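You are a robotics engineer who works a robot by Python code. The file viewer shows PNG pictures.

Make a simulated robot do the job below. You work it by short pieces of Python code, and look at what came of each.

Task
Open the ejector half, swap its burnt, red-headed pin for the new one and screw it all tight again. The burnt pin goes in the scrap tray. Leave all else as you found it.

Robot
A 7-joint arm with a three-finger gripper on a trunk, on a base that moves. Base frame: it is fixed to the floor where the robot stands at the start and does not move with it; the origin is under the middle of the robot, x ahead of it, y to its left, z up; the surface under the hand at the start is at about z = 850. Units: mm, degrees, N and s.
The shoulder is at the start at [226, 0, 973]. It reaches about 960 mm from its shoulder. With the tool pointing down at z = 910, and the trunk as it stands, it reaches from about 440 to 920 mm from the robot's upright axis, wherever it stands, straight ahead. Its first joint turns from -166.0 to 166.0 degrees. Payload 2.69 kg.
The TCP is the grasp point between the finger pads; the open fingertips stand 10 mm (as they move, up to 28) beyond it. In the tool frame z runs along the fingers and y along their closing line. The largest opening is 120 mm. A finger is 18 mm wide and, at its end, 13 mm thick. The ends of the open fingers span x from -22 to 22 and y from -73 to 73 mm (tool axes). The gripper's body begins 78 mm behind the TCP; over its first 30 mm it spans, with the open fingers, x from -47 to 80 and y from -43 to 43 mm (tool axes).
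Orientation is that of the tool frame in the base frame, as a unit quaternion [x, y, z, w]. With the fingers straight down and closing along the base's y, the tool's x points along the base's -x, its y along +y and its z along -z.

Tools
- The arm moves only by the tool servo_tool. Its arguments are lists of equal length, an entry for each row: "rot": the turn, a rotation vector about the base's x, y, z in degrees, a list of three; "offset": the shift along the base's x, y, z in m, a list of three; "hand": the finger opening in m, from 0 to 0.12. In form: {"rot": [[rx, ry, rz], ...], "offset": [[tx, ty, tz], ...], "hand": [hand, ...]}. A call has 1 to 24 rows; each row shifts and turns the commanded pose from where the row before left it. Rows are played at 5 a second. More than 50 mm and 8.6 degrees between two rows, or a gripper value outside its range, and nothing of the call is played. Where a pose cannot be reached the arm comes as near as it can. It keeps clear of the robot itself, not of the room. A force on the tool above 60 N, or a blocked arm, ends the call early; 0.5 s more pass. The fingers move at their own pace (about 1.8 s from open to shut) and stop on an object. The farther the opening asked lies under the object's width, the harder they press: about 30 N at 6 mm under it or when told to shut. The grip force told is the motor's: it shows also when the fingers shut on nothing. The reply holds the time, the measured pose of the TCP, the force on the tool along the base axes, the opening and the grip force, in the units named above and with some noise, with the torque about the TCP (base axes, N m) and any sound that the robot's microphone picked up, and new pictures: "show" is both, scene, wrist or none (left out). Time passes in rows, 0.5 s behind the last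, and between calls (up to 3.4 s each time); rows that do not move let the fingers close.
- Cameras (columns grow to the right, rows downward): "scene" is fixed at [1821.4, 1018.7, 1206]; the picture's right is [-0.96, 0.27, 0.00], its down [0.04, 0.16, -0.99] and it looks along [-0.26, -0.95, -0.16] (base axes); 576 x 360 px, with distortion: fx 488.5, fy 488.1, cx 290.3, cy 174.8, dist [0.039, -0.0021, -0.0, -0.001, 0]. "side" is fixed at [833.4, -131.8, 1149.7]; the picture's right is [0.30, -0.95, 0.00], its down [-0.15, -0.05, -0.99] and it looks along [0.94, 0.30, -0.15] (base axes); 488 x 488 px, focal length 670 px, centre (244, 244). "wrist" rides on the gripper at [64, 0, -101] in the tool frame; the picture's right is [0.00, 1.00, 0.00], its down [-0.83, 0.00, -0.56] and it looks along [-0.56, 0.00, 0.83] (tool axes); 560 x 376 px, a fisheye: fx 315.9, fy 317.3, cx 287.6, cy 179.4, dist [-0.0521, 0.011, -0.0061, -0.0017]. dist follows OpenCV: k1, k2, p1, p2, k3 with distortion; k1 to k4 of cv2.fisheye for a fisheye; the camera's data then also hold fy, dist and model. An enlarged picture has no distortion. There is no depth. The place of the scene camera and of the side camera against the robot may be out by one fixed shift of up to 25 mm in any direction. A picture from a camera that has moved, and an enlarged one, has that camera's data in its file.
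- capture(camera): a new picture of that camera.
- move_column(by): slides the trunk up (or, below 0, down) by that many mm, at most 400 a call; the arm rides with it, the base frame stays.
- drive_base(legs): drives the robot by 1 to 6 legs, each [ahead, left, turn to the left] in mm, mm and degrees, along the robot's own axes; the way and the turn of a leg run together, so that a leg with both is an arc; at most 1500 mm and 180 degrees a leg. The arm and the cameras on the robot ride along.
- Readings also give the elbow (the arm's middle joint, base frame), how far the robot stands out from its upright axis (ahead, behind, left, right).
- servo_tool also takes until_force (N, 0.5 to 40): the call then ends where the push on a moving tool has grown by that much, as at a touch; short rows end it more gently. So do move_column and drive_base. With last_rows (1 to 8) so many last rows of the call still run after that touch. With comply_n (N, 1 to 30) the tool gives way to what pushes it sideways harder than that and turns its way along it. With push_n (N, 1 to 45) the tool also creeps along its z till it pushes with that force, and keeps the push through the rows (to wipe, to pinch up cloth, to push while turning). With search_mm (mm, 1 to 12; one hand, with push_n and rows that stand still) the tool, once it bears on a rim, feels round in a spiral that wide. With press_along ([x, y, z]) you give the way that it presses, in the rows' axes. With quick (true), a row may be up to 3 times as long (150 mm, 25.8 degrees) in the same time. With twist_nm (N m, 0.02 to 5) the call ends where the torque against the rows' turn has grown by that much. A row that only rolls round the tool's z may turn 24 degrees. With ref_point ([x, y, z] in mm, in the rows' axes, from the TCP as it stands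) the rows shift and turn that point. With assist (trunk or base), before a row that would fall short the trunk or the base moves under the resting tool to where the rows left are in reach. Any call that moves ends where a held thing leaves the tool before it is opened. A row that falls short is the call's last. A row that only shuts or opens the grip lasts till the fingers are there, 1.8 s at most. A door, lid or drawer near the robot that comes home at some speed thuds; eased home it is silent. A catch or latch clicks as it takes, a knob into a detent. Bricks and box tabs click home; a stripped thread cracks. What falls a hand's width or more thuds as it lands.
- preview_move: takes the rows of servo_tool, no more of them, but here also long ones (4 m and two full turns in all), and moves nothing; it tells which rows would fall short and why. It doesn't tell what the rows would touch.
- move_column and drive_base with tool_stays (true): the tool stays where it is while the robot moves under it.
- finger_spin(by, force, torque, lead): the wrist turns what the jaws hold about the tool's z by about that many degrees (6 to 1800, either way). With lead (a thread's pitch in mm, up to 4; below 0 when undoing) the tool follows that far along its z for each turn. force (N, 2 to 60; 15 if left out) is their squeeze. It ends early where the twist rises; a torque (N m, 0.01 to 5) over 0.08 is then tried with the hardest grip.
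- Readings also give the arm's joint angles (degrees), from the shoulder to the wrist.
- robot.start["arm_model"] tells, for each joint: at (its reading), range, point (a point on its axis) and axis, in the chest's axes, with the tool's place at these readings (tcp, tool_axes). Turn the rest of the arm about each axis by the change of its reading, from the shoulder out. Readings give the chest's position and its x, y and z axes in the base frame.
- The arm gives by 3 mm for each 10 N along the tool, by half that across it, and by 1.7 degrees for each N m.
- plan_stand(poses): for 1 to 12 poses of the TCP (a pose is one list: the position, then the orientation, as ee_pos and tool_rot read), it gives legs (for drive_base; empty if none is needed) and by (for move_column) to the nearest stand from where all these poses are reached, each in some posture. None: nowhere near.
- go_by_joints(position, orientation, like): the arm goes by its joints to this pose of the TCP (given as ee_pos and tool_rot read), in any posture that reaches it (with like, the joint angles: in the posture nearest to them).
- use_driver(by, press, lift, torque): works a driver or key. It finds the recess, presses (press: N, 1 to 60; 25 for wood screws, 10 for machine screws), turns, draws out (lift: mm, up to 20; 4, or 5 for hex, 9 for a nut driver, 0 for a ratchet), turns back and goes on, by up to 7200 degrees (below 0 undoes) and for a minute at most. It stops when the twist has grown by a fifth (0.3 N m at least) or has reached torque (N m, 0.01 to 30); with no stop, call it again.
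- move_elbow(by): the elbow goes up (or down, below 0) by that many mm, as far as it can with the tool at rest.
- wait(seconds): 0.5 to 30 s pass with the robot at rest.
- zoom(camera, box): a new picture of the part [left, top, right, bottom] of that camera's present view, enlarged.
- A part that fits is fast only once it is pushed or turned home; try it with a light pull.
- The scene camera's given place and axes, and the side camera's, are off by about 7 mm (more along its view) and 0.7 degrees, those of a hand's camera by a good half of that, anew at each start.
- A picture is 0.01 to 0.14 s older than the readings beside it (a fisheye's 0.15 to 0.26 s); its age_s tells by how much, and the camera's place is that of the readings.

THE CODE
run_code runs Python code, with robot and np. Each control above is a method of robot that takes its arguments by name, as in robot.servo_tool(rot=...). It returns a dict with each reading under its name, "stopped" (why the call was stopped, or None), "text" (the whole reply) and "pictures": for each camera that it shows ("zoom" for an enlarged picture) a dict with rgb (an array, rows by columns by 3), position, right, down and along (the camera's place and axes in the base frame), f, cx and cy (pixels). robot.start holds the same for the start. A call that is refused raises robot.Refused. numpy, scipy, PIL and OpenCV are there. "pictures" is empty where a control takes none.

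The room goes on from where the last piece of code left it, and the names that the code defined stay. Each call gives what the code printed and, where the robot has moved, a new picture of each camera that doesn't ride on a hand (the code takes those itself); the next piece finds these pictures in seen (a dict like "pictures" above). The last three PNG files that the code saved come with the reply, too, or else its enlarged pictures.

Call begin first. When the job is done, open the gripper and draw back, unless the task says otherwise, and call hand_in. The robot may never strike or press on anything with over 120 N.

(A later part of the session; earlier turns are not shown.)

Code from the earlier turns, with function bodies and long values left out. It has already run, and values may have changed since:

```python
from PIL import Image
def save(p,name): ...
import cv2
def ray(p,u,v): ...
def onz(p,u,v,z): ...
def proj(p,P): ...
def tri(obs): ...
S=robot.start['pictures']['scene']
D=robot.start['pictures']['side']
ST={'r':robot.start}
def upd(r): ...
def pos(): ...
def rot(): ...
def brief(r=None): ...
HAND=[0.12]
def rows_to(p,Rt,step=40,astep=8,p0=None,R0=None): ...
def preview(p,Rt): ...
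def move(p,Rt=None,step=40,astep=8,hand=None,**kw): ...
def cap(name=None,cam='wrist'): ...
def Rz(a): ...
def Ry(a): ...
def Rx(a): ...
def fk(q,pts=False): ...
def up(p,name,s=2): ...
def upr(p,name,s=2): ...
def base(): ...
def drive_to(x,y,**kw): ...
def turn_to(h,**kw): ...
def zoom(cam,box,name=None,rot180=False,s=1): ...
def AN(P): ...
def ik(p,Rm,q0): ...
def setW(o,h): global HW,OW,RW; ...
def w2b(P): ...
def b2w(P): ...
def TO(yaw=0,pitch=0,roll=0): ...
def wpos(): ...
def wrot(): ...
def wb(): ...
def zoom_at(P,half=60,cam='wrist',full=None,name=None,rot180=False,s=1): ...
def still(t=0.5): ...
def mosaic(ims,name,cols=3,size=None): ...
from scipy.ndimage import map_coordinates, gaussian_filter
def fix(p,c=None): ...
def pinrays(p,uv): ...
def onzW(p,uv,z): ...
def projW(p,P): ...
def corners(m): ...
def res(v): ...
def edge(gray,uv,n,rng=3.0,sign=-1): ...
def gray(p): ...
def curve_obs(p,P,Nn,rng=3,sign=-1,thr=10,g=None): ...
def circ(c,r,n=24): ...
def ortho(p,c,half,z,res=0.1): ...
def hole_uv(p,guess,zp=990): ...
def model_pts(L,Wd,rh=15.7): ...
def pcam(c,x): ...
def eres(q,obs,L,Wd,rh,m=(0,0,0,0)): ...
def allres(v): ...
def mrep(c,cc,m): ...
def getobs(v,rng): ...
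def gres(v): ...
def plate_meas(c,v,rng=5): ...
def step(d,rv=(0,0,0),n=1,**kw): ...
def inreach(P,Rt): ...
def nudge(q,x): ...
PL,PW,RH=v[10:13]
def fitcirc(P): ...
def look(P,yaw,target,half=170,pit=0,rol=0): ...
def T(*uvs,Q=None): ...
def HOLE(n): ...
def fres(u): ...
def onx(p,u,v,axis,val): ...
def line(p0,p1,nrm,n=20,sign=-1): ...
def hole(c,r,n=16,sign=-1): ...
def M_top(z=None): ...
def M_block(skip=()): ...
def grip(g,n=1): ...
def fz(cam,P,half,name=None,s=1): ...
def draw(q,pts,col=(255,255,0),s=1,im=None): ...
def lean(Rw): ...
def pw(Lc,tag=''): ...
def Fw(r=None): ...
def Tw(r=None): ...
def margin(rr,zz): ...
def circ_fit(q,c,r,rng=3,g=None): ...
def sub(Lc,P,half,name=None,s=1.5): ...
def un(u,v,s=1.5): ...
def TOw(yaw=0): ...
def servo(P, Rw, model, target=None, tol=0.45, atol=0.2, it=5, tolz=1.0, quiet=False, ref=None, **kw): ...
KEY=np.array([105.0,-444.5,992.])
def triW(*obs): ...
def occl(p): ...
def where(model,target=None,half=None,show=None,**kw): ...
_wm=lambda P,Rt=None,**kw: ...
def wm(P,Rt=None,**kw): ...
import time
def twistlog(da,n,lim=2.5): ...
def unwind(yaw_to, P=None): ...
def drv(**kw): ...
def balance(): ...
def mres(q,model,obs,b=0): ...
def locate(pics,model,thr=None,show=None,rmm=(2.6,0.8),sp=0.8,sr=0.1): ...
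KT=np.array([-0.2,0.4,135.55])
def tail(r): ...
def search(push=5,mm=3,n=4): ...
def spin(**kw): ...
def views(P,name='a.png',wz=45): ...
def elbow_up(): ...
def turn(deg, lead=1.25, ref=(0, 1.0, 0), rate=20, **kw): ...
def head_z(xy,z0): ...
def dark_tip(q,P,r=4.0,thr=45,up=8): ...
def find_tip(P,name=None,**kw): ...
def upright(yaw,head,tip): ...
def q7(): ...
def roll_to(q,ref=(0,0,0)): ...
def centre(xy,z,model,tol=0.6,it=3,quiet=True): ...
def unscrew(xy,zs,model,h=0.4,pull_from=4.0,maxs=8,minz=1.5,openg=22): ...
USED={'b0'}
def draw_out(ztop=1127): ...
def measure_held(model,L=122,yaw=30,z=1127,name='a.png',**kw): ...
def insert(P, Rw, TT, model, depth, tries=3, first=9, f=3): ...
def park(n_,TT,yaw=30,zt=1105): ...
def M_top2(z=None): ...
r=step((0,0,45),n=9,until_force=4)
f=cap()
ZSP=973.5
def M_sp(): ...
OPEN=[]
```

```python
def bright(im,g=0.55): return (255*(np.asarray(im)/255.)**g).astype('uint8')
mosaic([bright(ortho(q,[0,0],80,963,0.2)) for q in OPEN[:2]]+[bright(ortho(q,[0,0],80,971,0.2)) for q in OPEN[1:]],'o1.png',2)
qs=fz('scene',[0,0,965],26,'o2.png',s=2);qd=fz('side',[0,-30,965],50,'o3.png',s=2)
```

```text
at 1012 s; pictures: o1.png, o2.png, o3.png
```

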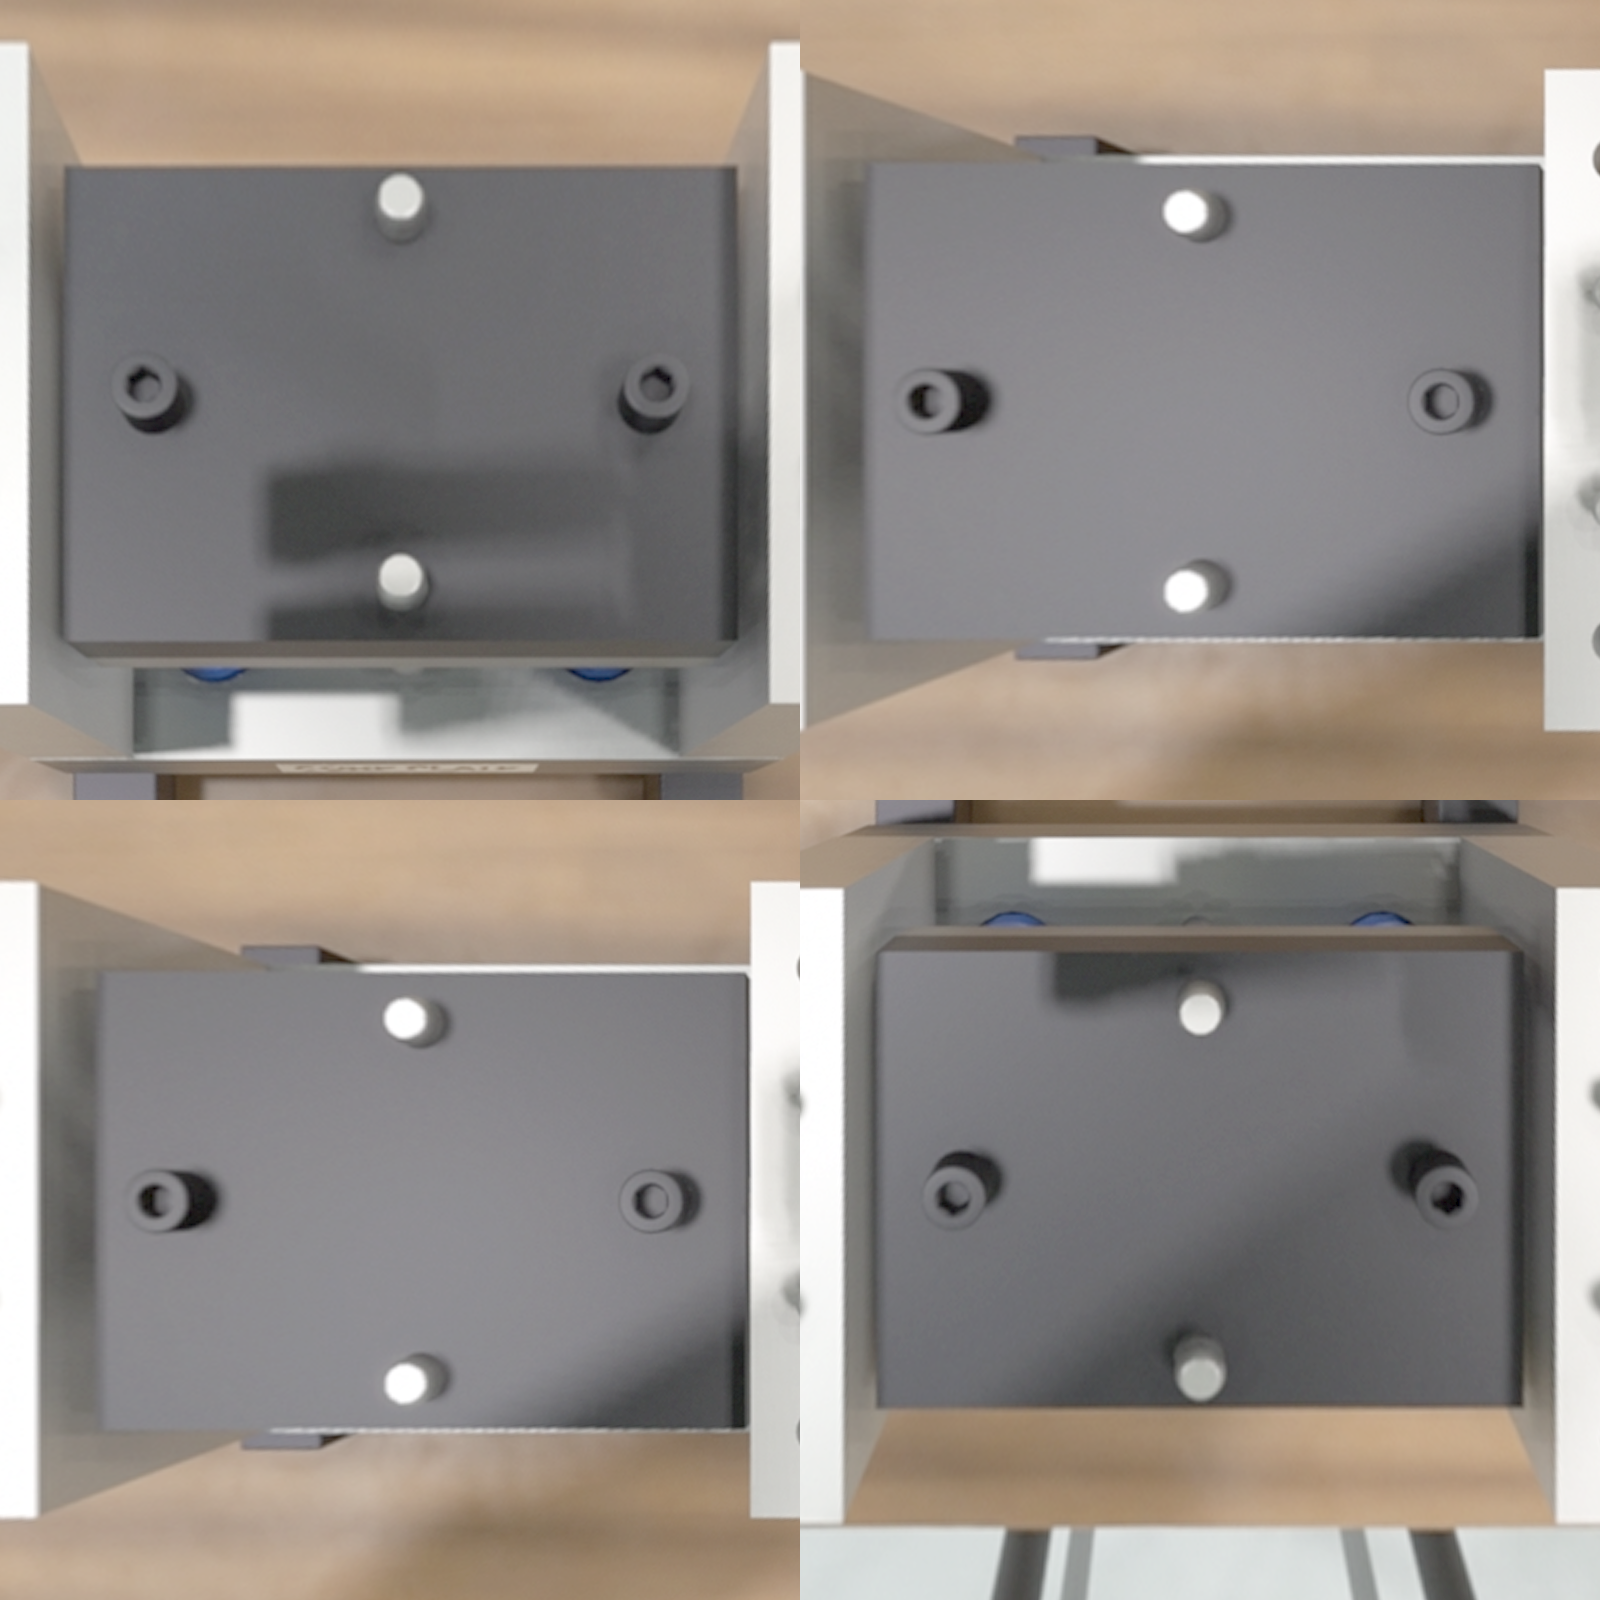

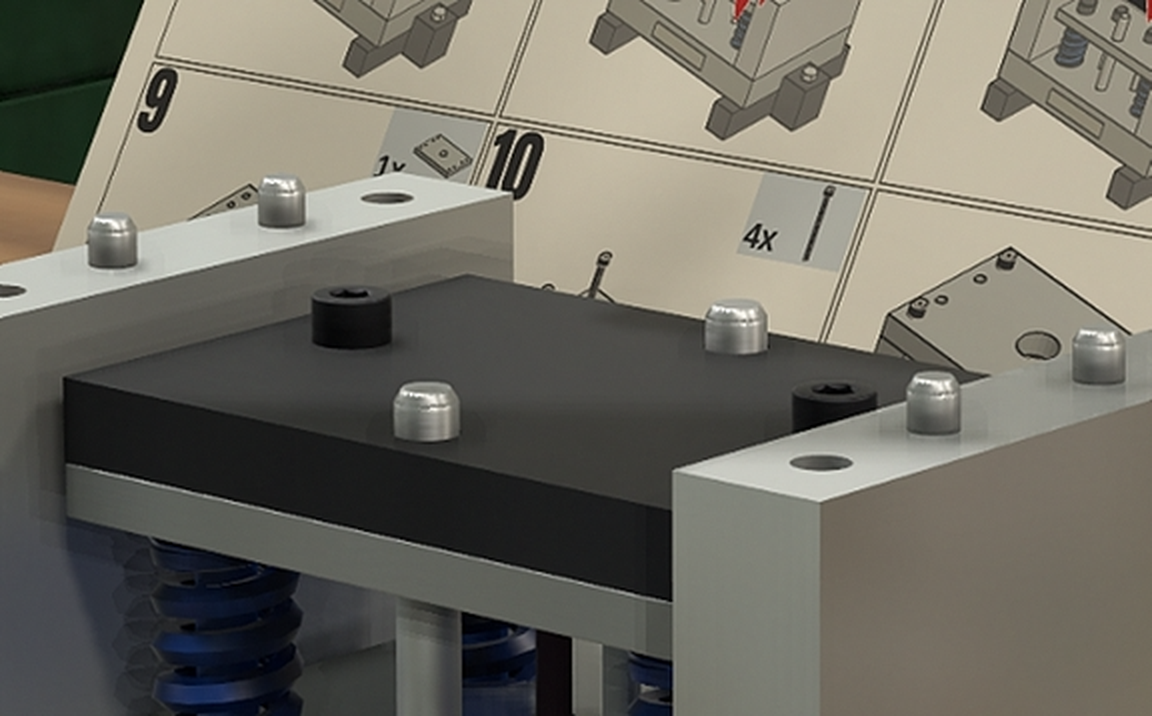

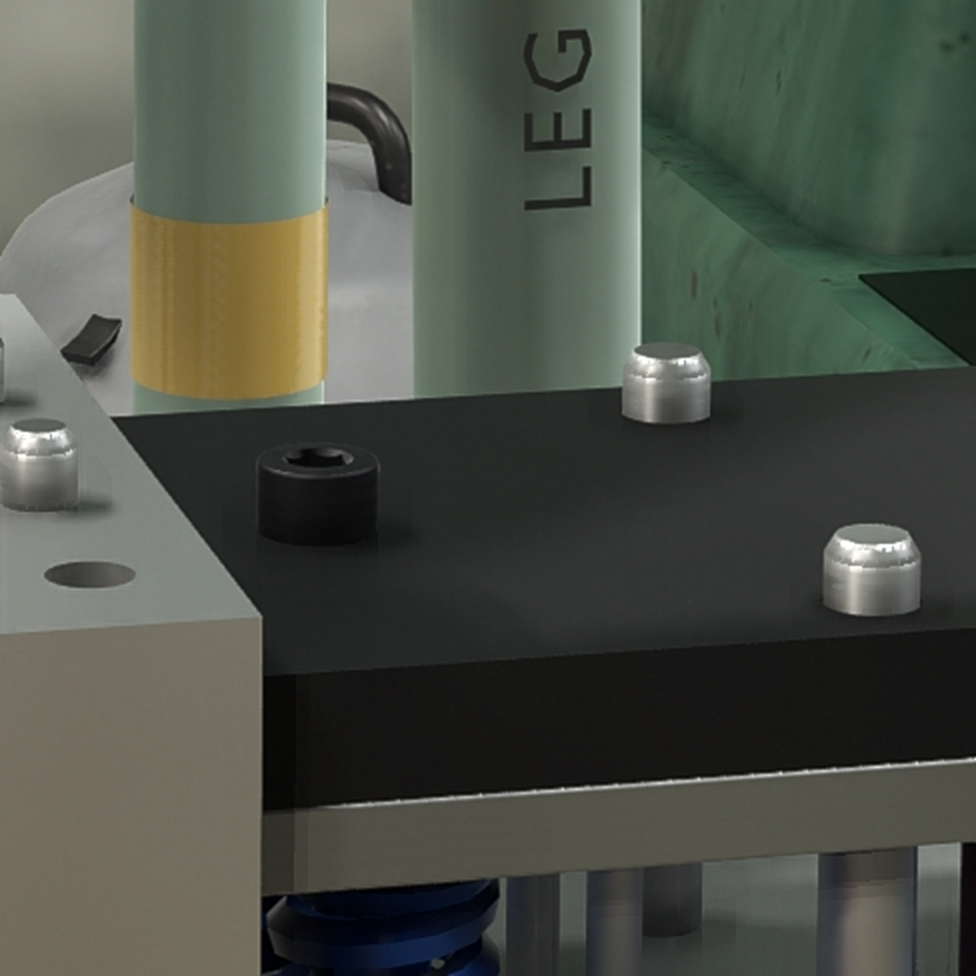

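```python
print('R',triW((qs,834,389,2),(qd,317,458,2)),'gF',triW((qs,426,389,2),(qd,666,352,2)),'gB',triW((qs,736,307,2),(qd,872,535,2)))
print('L',onx(qs,351/2,293/2,0,0),'corner',onx(qs,63/2,378/2,0,-47.6),onx(qs,65/2,462/2,0,-47.6),onx(qs,66/2,516/2,0,-47.6))
def key_handle(Lc):
    q=sub(Lc,[105,-444,995],75);im=np.asarray(q['rgb']).astype(float)
    m=((im[...,0]>1.7*im[...,1])&(im[...,0]>60)&(im[...,0]>1.7*im[...,2])&(im[...,1]<im[...,2]+14)).astype('uint8')
    m=cv2.morphologyEx(m,cv2.MORPH_OPEN,np.ones((3,3)));n,lab,st,_=cv2.connectedComponentsWithStats(m);m=lab==1+st[1:,4].argmax()
    ys,xs=np.nonzero(m);v0,v1=ys.min(),ys.max()
    far=onzW(q,[xs[ys>=v1-1].mean(),v1+.5],1005)[0]
    rows=np.arange(int(v0+.25*(v1-v0)),int(v0+.85*(v1-v0)));mid=np.array([[np.nonzero(m[v])[0].mean(),v] for v in rows])
    P=onzW(q,mid,998);a,b=np.polyfit(P[:,0],P[:,1],1);cx=far[0]-39.0
    return np.array([cx,a*cx+b]),np.degrees(np.arctan(a)),q
def fetch_key():
    unwind(0);wm([0,-250,1090],TO(0));wm([33,-444,1072],TO(0),hand=0.05)
    Lc=where(M_block(USED));pw(Lc);c,a,q=key_handle(Lc);print('handle',c,a);save(q,'k.png')
    assert np.hypot(*(c-KEY[:2]))<8 and abs(a)<12
    wm([*c,1050],TO(a),hand=0.04);step((0,0,-56),n=6,until_force=6)
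    Lc=servo([*c,992],TOw(a),M_block(USED),tol=0.55,atol=0.3,it=5)
    grip(0);still();wb();Lk=where(M_block(USED));pw(Lk)
    r=step((0,0,20),n=5,until_force=12);assert not r['stopped']
    r=step((0,0,45),n=5,until_force=12);assert not r['stopped'];still()
    wm([50,-380,1110],TO(0));wm([0,-200,1135],TO(0))
fetch_key()
wm([-46,-84,1125],TO(0));Lc=where(M_sp());pw(Lc);tp=Lc['tcp']+Lc['R'].apply(KT)
qs=fz('scene',tp,14);qd=fz('side',tp,22)
mosaic([draw(qs,[tp]),draw(qd,[tp])],'a.png',2)
```

```text
R (array([ -0.216, -49.695, 970.277]), [0.07, 0.07]) gF (array([-37.151,   0.076, 969.305]), [0.0, 0.0]) gB (array([ 36.707,   0.073, 969.126]), [0.2, 0.2])
L [  0.     49.822 970.187] corner [-47.6    67.949 962.11 ] [-47.6    67.844 948.453] [-47.6    67.841 939.631]
 true [  32.94 -443.84 1068.31] [-0.11  0.09  0.07] read [  33.2 -445.1 1066.5] fit 132 132 0.03
handle [ 105.012 -445.129] 0.1763948753328193
servo it5 err [-0.14  0.35 -0.04] true [ 105.15 -445.48  992.04] [0.17 0.04 0.12] read [ 106.  -446.9  992.4] fit 108 108 0.04
t 1031.2 W [ 106.  -446.9  992.3] yaw/lean [0.2 0.  0. ] F [ 0.6 -0.2  0.1] T [0.01 0.03 0.  ] gap 15.0 gf 29.9 q [ 11 109  90  56  74 101 111] stop None
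 true [ 105.18 -445.49  991.99] [0.18 0.05 0.13] read [ 106.  -446.9  992.3] fit 108 108 0.03
 true [ -43.56  -82.12 1125.98] [-0.17  0.11  0.15] read [ -43.8  -82.2 1126.6] fit 77 77 0.08
at 1040 s; pictures: scene, side, k.png, a.png
```

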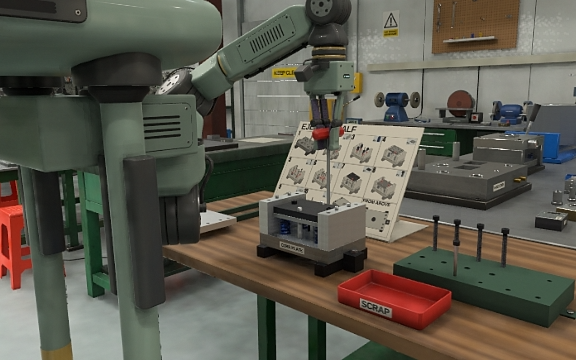

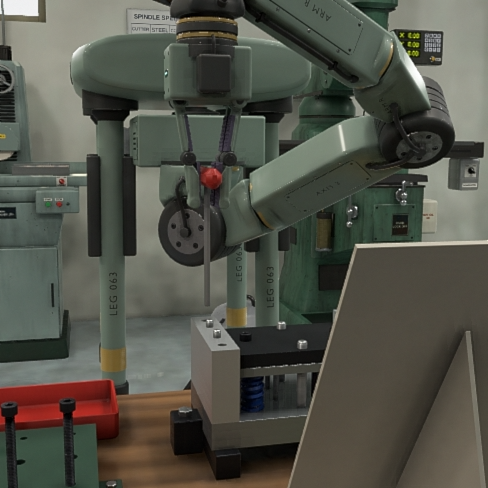

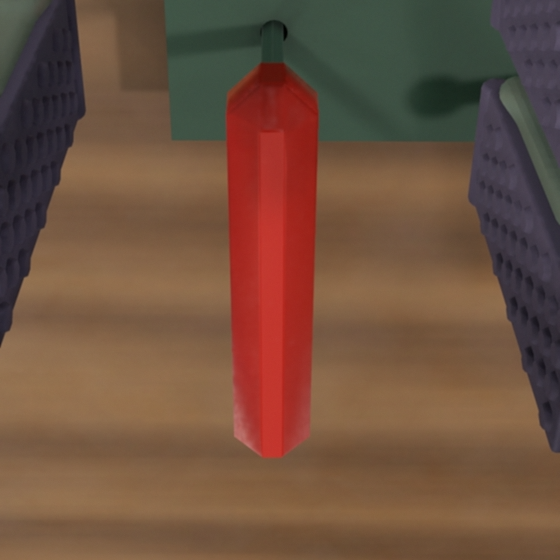

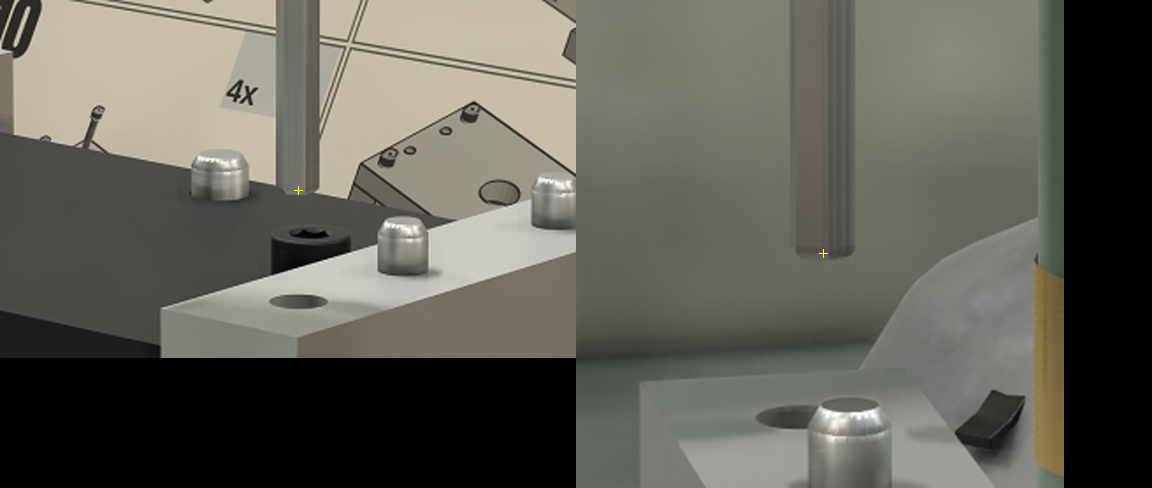

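```python
SS={'R':np.array([-0.1,-49.7]),'L':np.array([-0.1,49.8])};ZSH=970.2;ZBP=962.1
wm([*SS['R'],1125],TO(0));elbow_up()
Lc=servo([*SS['R'],ZSH+5],TOw(0),M_sp(),ref=KT,tol=0.8,atol=0.3,it=3)
r=drv(by=-6,press=10,lift=5)
print(wpos()[2]-KT[2]-ZSH)
qd=fz('side',[*SS['R'],975],22,'a.png')
```

```text
servo it3 err [-0.77 -0.39 -0.59] true [   0.11  -49.61 1111.34] [ 0.14 -0.15  0.04] read [   1.5  -49.  1112.7] fit 116 124 0.09
turned: -5.0
t 1065.6 W [  -2.2  -48.9 1100.5] yaw/lean [ 9.1 -1.1  0.2] F [ 0.4 -0.5 -1.2] T [-0.06 -0.04  0.05] gap 15.0 gf 29.3 q [-62 118  60 108  53 105 112] stop None
-5.25
at 1066 s; pictures: scene, side, a.png
```

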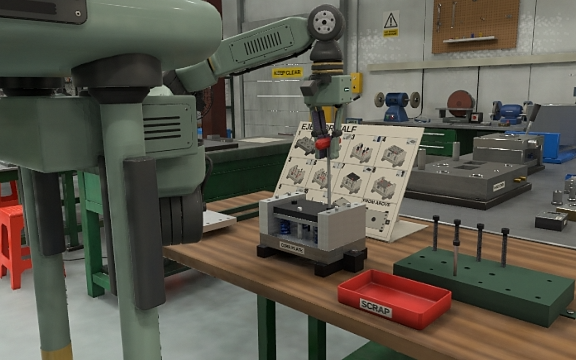

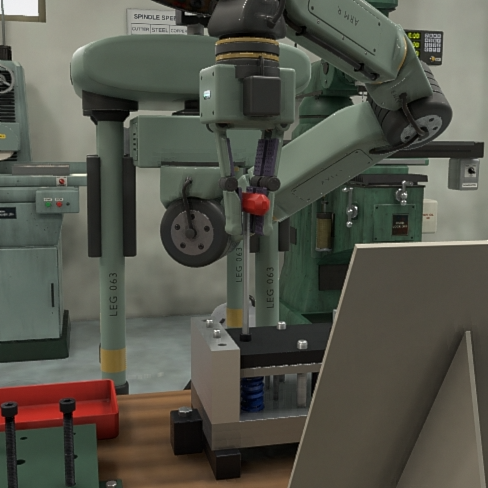

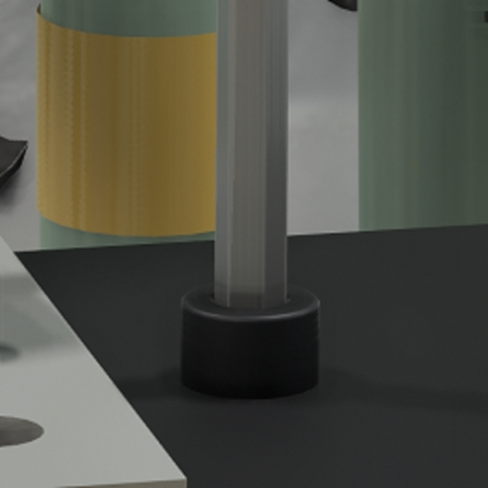

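```python
def straighten(ref=None):
    ref=KT if ref is None else ref
    l=wrot();rv=RW.apply([l[2],-l[1],0])
    if np.hypot(l[1],l[2])>0.25:
        upd(robot.servo_tool(rot=[list(rv/2)]*2,offset=[[0,0,0]]*2,hand=[HAND[0]]*2,ref_point=list(rot().apply(ref))));still()
straighten();wb()
o=twistlog(2.5,18,lim=0.6)
r=step((0,0,9),n=3,until_force=10);still()
Lc=servo([*SS['R'],ZSH+5],TOw(wrot()[0]),M_sp(),ref=KT,tol=0.8,atol=0.3,it=3)
t0=time.time();r=drv(by=-1900,press=10,lift=5);print(time.time()-t0)
qd=fz('side',[*SS['R'],975],22,'a.png')
```

```text
t 1067.0 W [  -0.4  -48.5 1101.8] yaw/lean [ 9.1 -0.3  0.2] F [-0.2 -0.1  0. ] T [ 0.01  0.03 -0.01] gap 15.0 gf 29.6 q [-62 118  61 107  53 105 112] stop None
(11.7, -0.04, -0.2, 15.0) (14.0, -0.13, -0.3, 15.0) (16.4, -0.1, -2.2, 15.0) (18.6, -0.13, -0.5, 15.0) (21.5, -0.11, 0.4, 15.0) (23.7, -0.11, 0.4, 15.0) (26.4, -0.09, -0.9, 15.0) (28.9, -0.09, -1.0, 15.0) (31.7, -0.1, -0.6, 15.0) (34.2, -0.07, 0.5, 15.0) (36.6, -0.02, -2.4, 15.0) (39.1, -0.02, -1.9, 15.0) (41.3, -0.02, -3.9, 15.0) (44.2, -0.01, -3.7, 15.0) (46.6, -0.01, -0.1, 15.0) (48.9, -0.04, -0.6, 15.0) (51.6, 0.0, -3.0, 15.0) (54.1, -0.02, -3.0, 15.0)
servo it1 err [-0.6  -0.42 -0.16] true [   0.77  -50.05 1110.91] [54.11  0.03 -0.16] read [   1.7  -50.9 1111.6] fit 96 105 0.1
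turned: -111.0
t 1139.3 W [   1.8  -49.9 1109.4] yaw/lean [-101.7    0.3    1. ] F [-0.6 -0.4 -0.9] T [-0.01  0.03  0.01] gap 15.0 gf 30.3 q [ -64  124   63  106   49  102 -133] stop None
116.8033013343811
at 1139 s; pictures: scene, side, a.png
```

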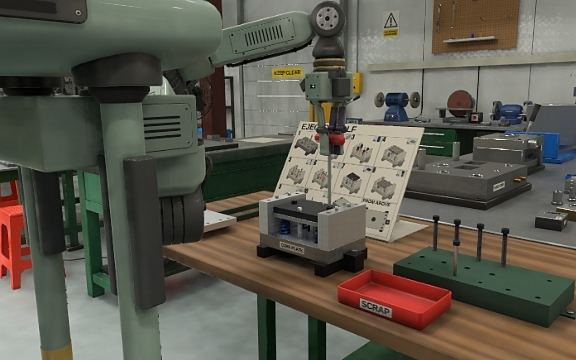

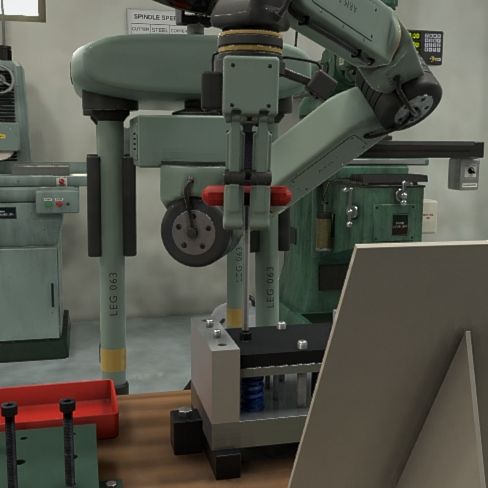

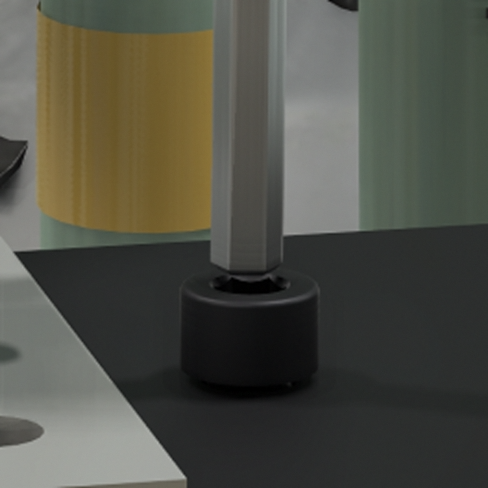

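```python
def tipnow(model):
    Lc=where(model);return Lc['tcp']+Lc['R'].apply(KT),Lc
def seat_key(xy,ztop,model,yaw=None,dirn=1,tries=4,f=3.5):
    # returns depth of the tip under ztop
    for k_ in range(tries):
        y=wrot()[0] if yaw is None or k_>0 else yaw
        servo([*xy,ztop+2.2],TOw(y),model,ref=KT,tol=0.45,atol=0.35,it=5,tolz=0.9,quiet=True)
        r=step((0,0,-9),n=8,until_force=f);still();tp,Lc=tipnow(model);d=ztop-tp[2]
        if d<2.8:
            n=10;r=upd(robot.servo_tool(rot=[[0,0,dirn*6.5]]*n,offset=[[0,0,0]]*n,hand=[HAND[0]]*n,push_n=3,ref_point=list(rot().apply(KT))));still()
            tp,Lc=tipnow(model);d0=d;d=ztop-tp[2];print('   felt round',round(d0,1),'->',round(d,1),(tp[:2]-xy).round(1))
            if 1.2<d<4: step((0,0,-5),n=5,until_force=f);still();tp,Lc=tipnow(model);d=ztop-tp[2]
        if d>2.8: return d,tp
        step((0,0,4),n=1)
    raise RuntimeError('key not seated')
def key_undo(xy,z0,model,h,strokes,hexyaw=None):
    for i in range(strokes):
        d7=q7()-150
        if hexyaw is not None:
            y=wrot()[0]+d7;y2=hexyaw+60*np.round((y-hexyaw)/60)
            if y2<y-12: y2+=60
            d7+=y2-y
        if abs(d7)>2: turn(d7,lead=0,ref=KT,rate=22)
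        still();elbow_up()
        d,tp=seat_key(xy,z0+h,model)
        a=q7()+158;r=turn(a,ref=KT,twist_nm=0.3);T=Tw()[2];F=Fw()
        turn(-4,lead=0,ref=KT);still();hexyaw=wrot()[0]
        r2=step((0,0,-3),n=3,until_force=3);still();tp2,_=tipnow(model);h=tp2[2]+4.9-z0
        print(i,'seat',round(d,1),(tp[:2]-xy).round(1),'turned',round(a),r['stopped'],'F',F.round(1),'T',round(T,2),'h',round(h,2),bool(r2['stopped']))
        r=step((0,0,8.5),n=4,until_force=8);still()
        if r['stopped']: print('lift stopped');wb();break
    return h,hexyaw
step((0,0,2),n=1);straighten()
h,hy=key_undo(SS['R'],ZSH,M_sp(),0.9,2)
qd=fz('side',[*SS['R'],975],22,'a.png')
```

```text
felt round -0.6 -> -0.7 [-1.  -0.1]
   felt round -0.7 -> -0.7 [-1. -1.]
   felt round -0.7 -> -1.1 [-0.1 -0.5]
   felt round -1.0 -> 0.3 [-0.9 -2. ]
Traceback (most recent call last):
  File "code78", line 35, in <module>
    h,hy=key_undo(SS['R'],ZSH,M_sp(),0.9,2)
         ~~~~~~~~^^^^^^^^^^^^^^^^^^^^^^^^^^
  File "code78", line 26, in key_undo
    d,tp=seat_key(xy,z0+h,model)
         ~~~~~~~~^^^^^^^^^^^^^^^
  File "code78", line 16, in seat_key
    raise RuntimeError('key not seated')
RuntimeError: key not seated
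at 1181 s; pictures: scene, side, 1837_zoom.png, 1841_zoom.png, 1842_zoom.png
```

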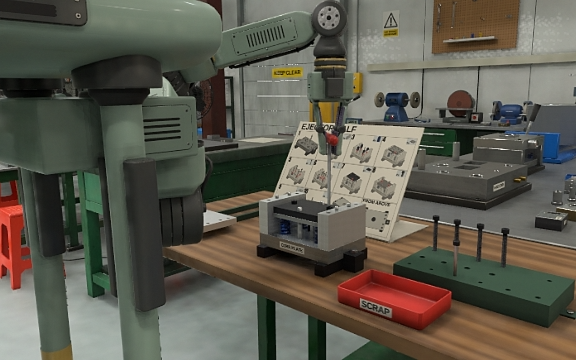

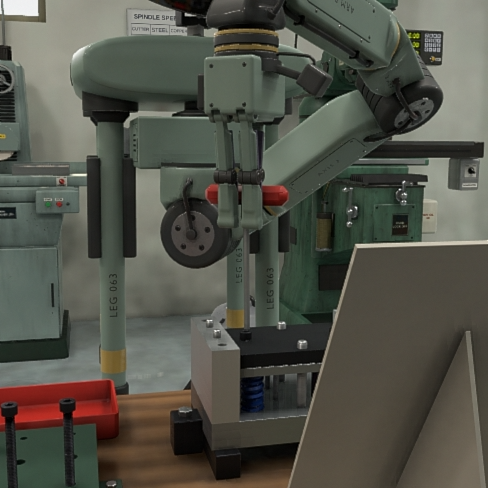

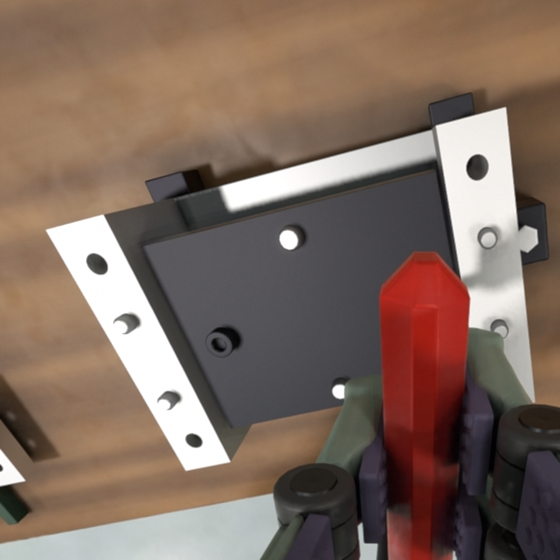

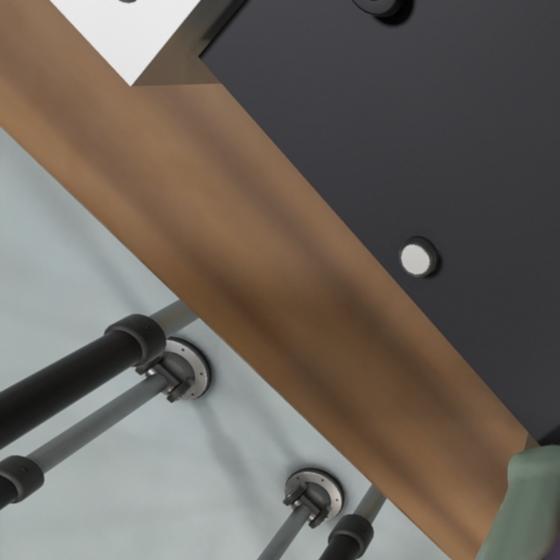

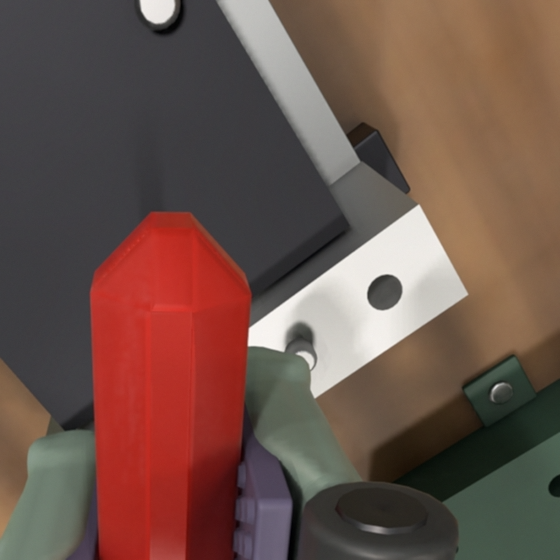

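```python
still();tp,Lc=tipnow(M_sp());pw(Lc);print(tp)
qs=fz('scene',[*SS['R'],975],12);qd=fz('side',[*SS['R'],975],18)
mosaic([bright(draw(qs,[tp,[*SS['R'],ZSH]],s=1.5),.7),bright(draw(qd,[tp,[*SS['R'],ZSH]],s=1.5),.7)],'a.png',2)
```

```text
true [  -0.52  -50.77 1109.43] [-127.86    0.23   -0.08] read [  -1.1  -51.8 1109.7] fit 44 44 0.05
[ -0.879 -50.989 973.879]
at 1182 s; pictures: scene, side, a.png
```

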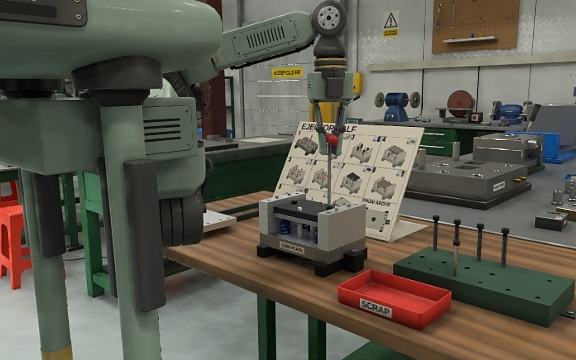

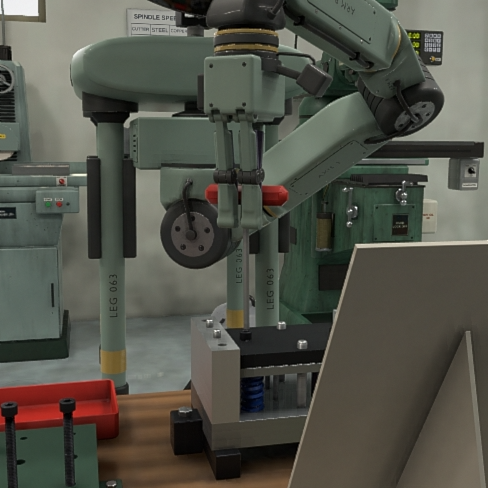

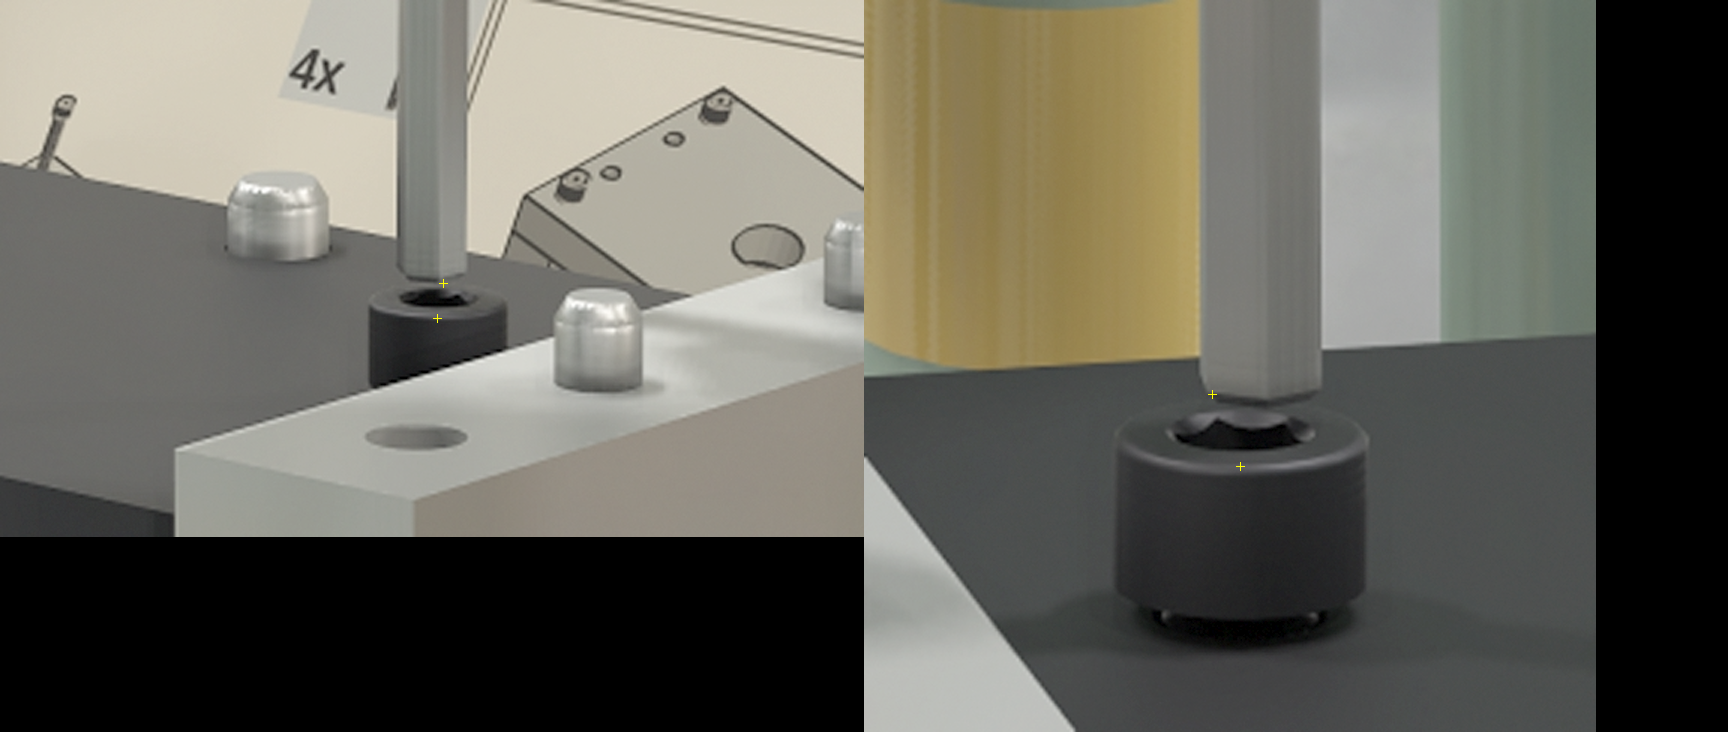

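```python
def shaft_line(q,P,rr,z0=2,z1=50,rng=4.5,dirv=(0,0,1)):
    o=b2w(q['position']);v=np.array(P)-o;lat=np.cross([0,0,1.],v);lat/=np.linalg.norm(lat)
    ts=np.arange(-10,10.001,0.05);hs=np.arange(z0,z1,0.5);dirv=np.array(dirv,float)/dirv[2]
    G=np.array(P)[None,None]+hs[:,None,None]*dirv+ts[None,:,None]*lat
    uv=projW(q,G.reshape(-1,3)).reshape(len(hs),len(ts),2).astype('float32')
    im=cv2.remap(np.asarray(q['rgb']).astype('float32'),uv[...,0],uv[...,1],cv2.INTER_CUBIC,borderMode=cv2.BORDER_REPLICATE)
    im=cv2.GaussianBlur(im,(0,0),1.5,sigmaY=1.0);g=np.linalg.norm(np.gradient(im,axis=1),axis=2);g=np.sqrt(np.minimum(g,8))
    best=(-1,);cs=np.arange(-rng,rng,0.05);ii=np.arange(len(hs))
    for sl in np.arange(-0.05,0.0501,0.002):
        sh=np.round(sl*hs/0.05).astype(int);prof=np.mean([np.roll(g[i],-sh[i]) for i in ii],0)
        for r_ in np.arange(rr[0],rr[1]+.01,0.05):
            a=np.interp(cs-r_,ts,prof);b=np.interp(cs+r_,ts,prof);sc=a*b;k_=sc.argmax()
            if sc[k_]>best[0]: best=(sc[k_],cs[k_],sl,r_)
    return lat,best
def shaft(P,rr=(2.95,3.5),z0=2,z1=50,name=None,dirv=(0,0,1),cams=('scene','side')):
    P=np.array(P,float);mid=P+[0,0,(z1+z0)/2-2];A=[];c=[];s=[];Q=[];B=[]
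    for cam in cams:
        dist=np.linalg.norm(w2b(mid)-(S if cam=='scene' else D)['position']);f=488 if cam=='scene' else 670
        q=fz(cam,mid,((z1-z0)/2+8)*f/dist);lat,b=shaft_line(q,P,rr,z0,z1,dirv=dirv);A.append(lat[:2]);c.append(b[1]);s.append(b[2]);Q.append(q);B.append(b)
    d=np.linalg.solve(A,c);sl=np.linalg.solve(A,s)+np.array(dirv[:2])/dirv[2];T_=P+[*d,0];ax=np.array([*sl,1.]);ax/=np.linalg.norm(ax)
    if name: mosaic([draw(q,[T_+ax*h for h in(0,10,20,30,40,50)]) for q in Q],name,2)
    return T_,ax,[round(float(b[3]),2) for b in B]
def calib_key(model,name=None):
    global KT,KA
    Lc=where(model);tp=Lc['tcp']+Lc['R'].apply(KT)
    T_,ax,rs=shaft(tp,name=name);KT=Lc['R'].inv().apply(T_-Lc['tcp']);KA=Lc['R'].inv().apply(-ax)
    print('KT',KT.round(2),'axis',KA.round(3),rs,'fit',Lc['n'],Lc['N'],'yaw',wrot()[0].round(0))
step((0,0,10),n=2);still()
calib_key(M_sp(),'a.png')
for yw in (90,-15):
    unwind(yw);calib_key(M_sp(),'b.png')
```

```text
KT [  2.19  -0.26 135.55] axis [ 0.01  -0.001  1.   ] [3.25, 3.05] fit 42 42 yaw -128.0
KT [  1.67  -0.44 135.55] axis [ 0.014 -0.002  1.   ] [3.2, 3.35] fit 72 72 yaw 90.0
KT [  1.58   0.02 135.55] axis [0.007 0.001 1.   ] [3.1, 3.0] fit 91 96 yaw -15.0
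at 1189 s; pictures: scene, side, a.png, b.png
```

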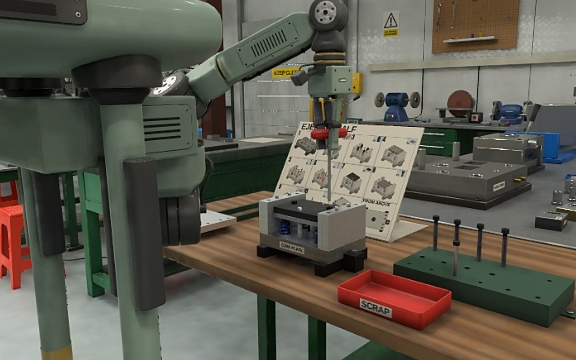

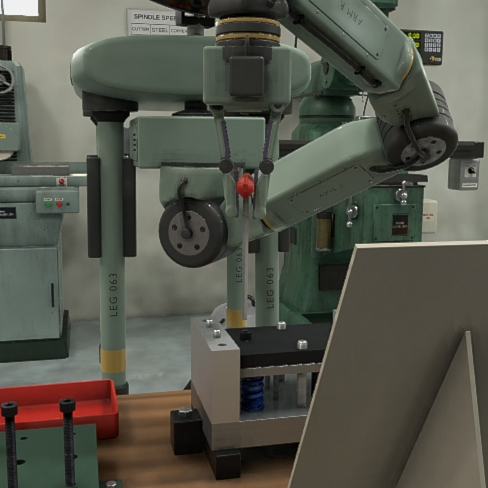

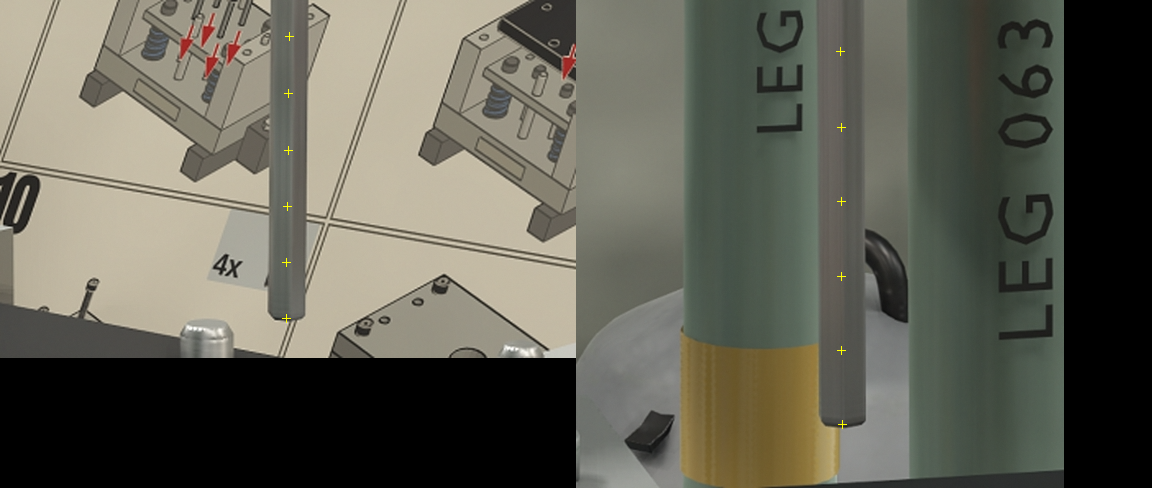

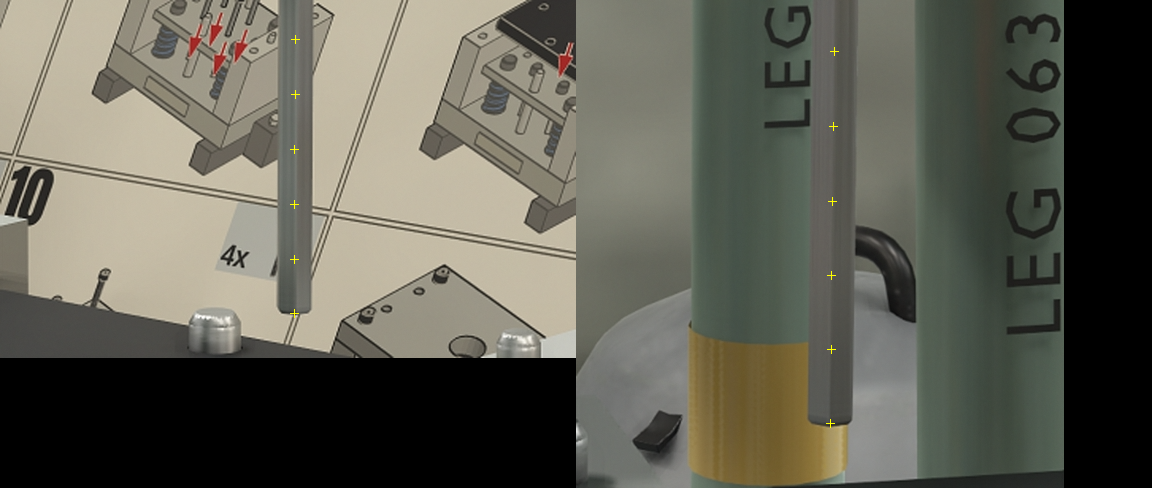

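```python
KT=np.array([1.7,-0.15,135.55])
def hex_phase(Lc,xy,z,name=None):
    q=sub(Lc,[*xy,z],16);im=ortho(q,xy,8,z,0.04);g=im.astype(float).mean(2);n=g.shape[0]
    a=np.radians(np.arange(0,360,3.));best=None
    for dx in np.arange(-.8,.81,.1):
        for dy in np.arange(-.8,.81,.1):
            prof=0
            for r_ in (3.1,3.2,3.3,3.4):
                X=dx+r_*np.cos(a);Y=dy+r_*np.sin(a);prof=prof+map_coordinates(g,[(8-X)/.04-.5,(8-Y)/.04-.5],order=1)/4
            c=(-np.log(prof+3)*np.exp(6j*a)).mean()
            if best is None or abs(c)>best[0]: best=(abs(c),np.degrees(np.angle(c))/6%60,dx,dy)
    b=bright(im,.5).copy()
    for k_ in range(6):
        t=np.radians(best[1]+60*k_);cv2.circle(b,(int((8-best[3]-3.6*np.sin(t))/.04),int((8-best[2]-3.6*np.cos(t))/.04)),3,(255,255,0),-1)
    if name: Image.fromarray(b).save(name)
    return best,b
def peek(xy,ztop,model,name='h.png'):
    y=wrot()[0];off=Rz(y).apply([25,-38,0])
    wm(np.array([*xy,max(ztop+10,990)+KT[2]])+off,TO(y));Lc=where(model);best,b=hex_phase(Lc,xy,ztop,name);print('hex',np.round(best,2),'fit',Lc['n']);return best[1]
hy=peek(SS['R'],ZSH+2.0,M_sp())
```

```text
hex [ 0.13 20.95 -0.   -0.6 ] fit 70
at 1190 s; pictures: scene, side, h.png
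```

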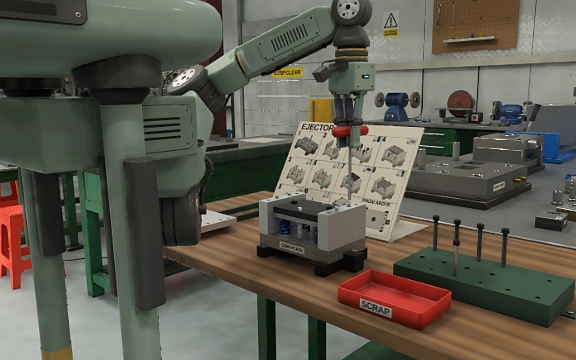

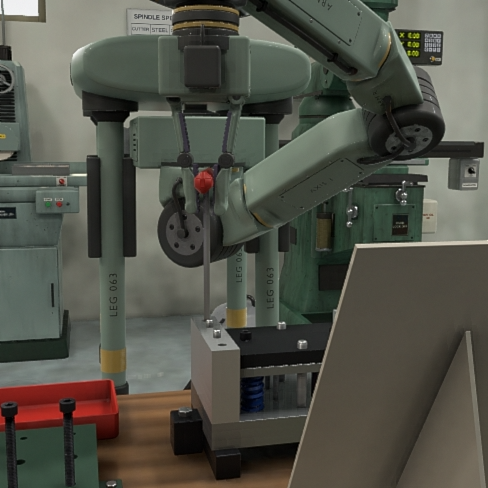

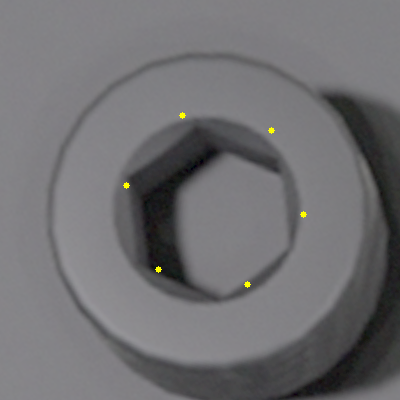

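```python
def hex_phase(Lc,xy,z,name=None):
    q=sub(Lc,[*xy,z],16);im=ortho(q,xy,8,z,0.04);g=gaussian_filter(np.log(im.astype(float).mean(2)+8),2.0);n=g.shape[0]
    gx=-np.gradient(g,axis=0);gy=-np.gradient(g,axis=1);ii,jj=np.mgrid[:n,:n];m=np.hypot(ii-n/2,jj-n/2)*.04<3.6
    c=((gx**2+gy**2)**0.75*np.exp(6j*np.arctan2(gy,gx)))[m].sum()/((gx**2+gy**2)**0.75)[m].sum()
    ph=(np.degrees(np.angle(c))/6-30)%60
    b=bright(im,.5).copy()
    for k_ in range(6):
        t=np.radians(ph+60*k_);cv2.circle(b,(int((8-3.6*np.sin(t))/.04),int((8-3.6*np.cos(t))/.04)),3,(255,255,0),-1)
    if name: Image.fromarray(b).save(name)
    return (abs(c),ph),b
Lc=where(M_sp());print(hex_phase(Lc,SS['R'],ZSH+2,'h.png')[0])
hy=hex_phase(Lc,SS['R'],ZSH+2,'h.png')[0][1]
def seat_key(xy,ztop,model,yaw=None,tries=5,f=3.0):
    y=wrot()[0] if yaw is None else yaw
    for k_ in range(tries):
        servo([*xy,ztop+1.8],TOw(y),model,ref=KT,tol=0.4,atol=0.35,it=6,tolz=0.8,quiet=True)
        r=step((0,0,-8.5),n=8,until_force=f);still();tp,Lc=tipnow(model);d=ztop-tp[2]
        if 1.5<d<4 and r['stopped']: step((0,0,-4),n=4,until_force=f+1.5);still();tp,Lc=tipnow(model);d=ztop-tp[2]
        if d>2.8: return d,tp
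        print('   on top',round(d,1),(tp[:2]-xy).round(1),Fw().round(1))
        step((0,0,3),n=1)
    raise RuntimeError('key not seated')
wm([*SS['R'],990+KT[2]],TO(hy))
print(seat_key(SS['R'],ZSH+2,M_sp(),hy));wb()
qd=fz('side',[*SS['R'],975],22,'a.png')
```

```text
(np.float64(0.5764374802172518), np.float64(7.3726897286567095))
(np.float64(4.772162426315504), array([ -0.242, -49.906, 967.428]))
t 1200.8 W [   2.4  -49.5 1103.2] yaw/lean [ 6.9  0.3 -0.4] F [-0.1  1.2 -0.7] T [ 0.12 -0.    0.01] gap 15.0 gf 30.2 q [-59 116  60 106  55 109 112] stop None
at 1201 s; pictures: scene, side, h.png, a.png
```

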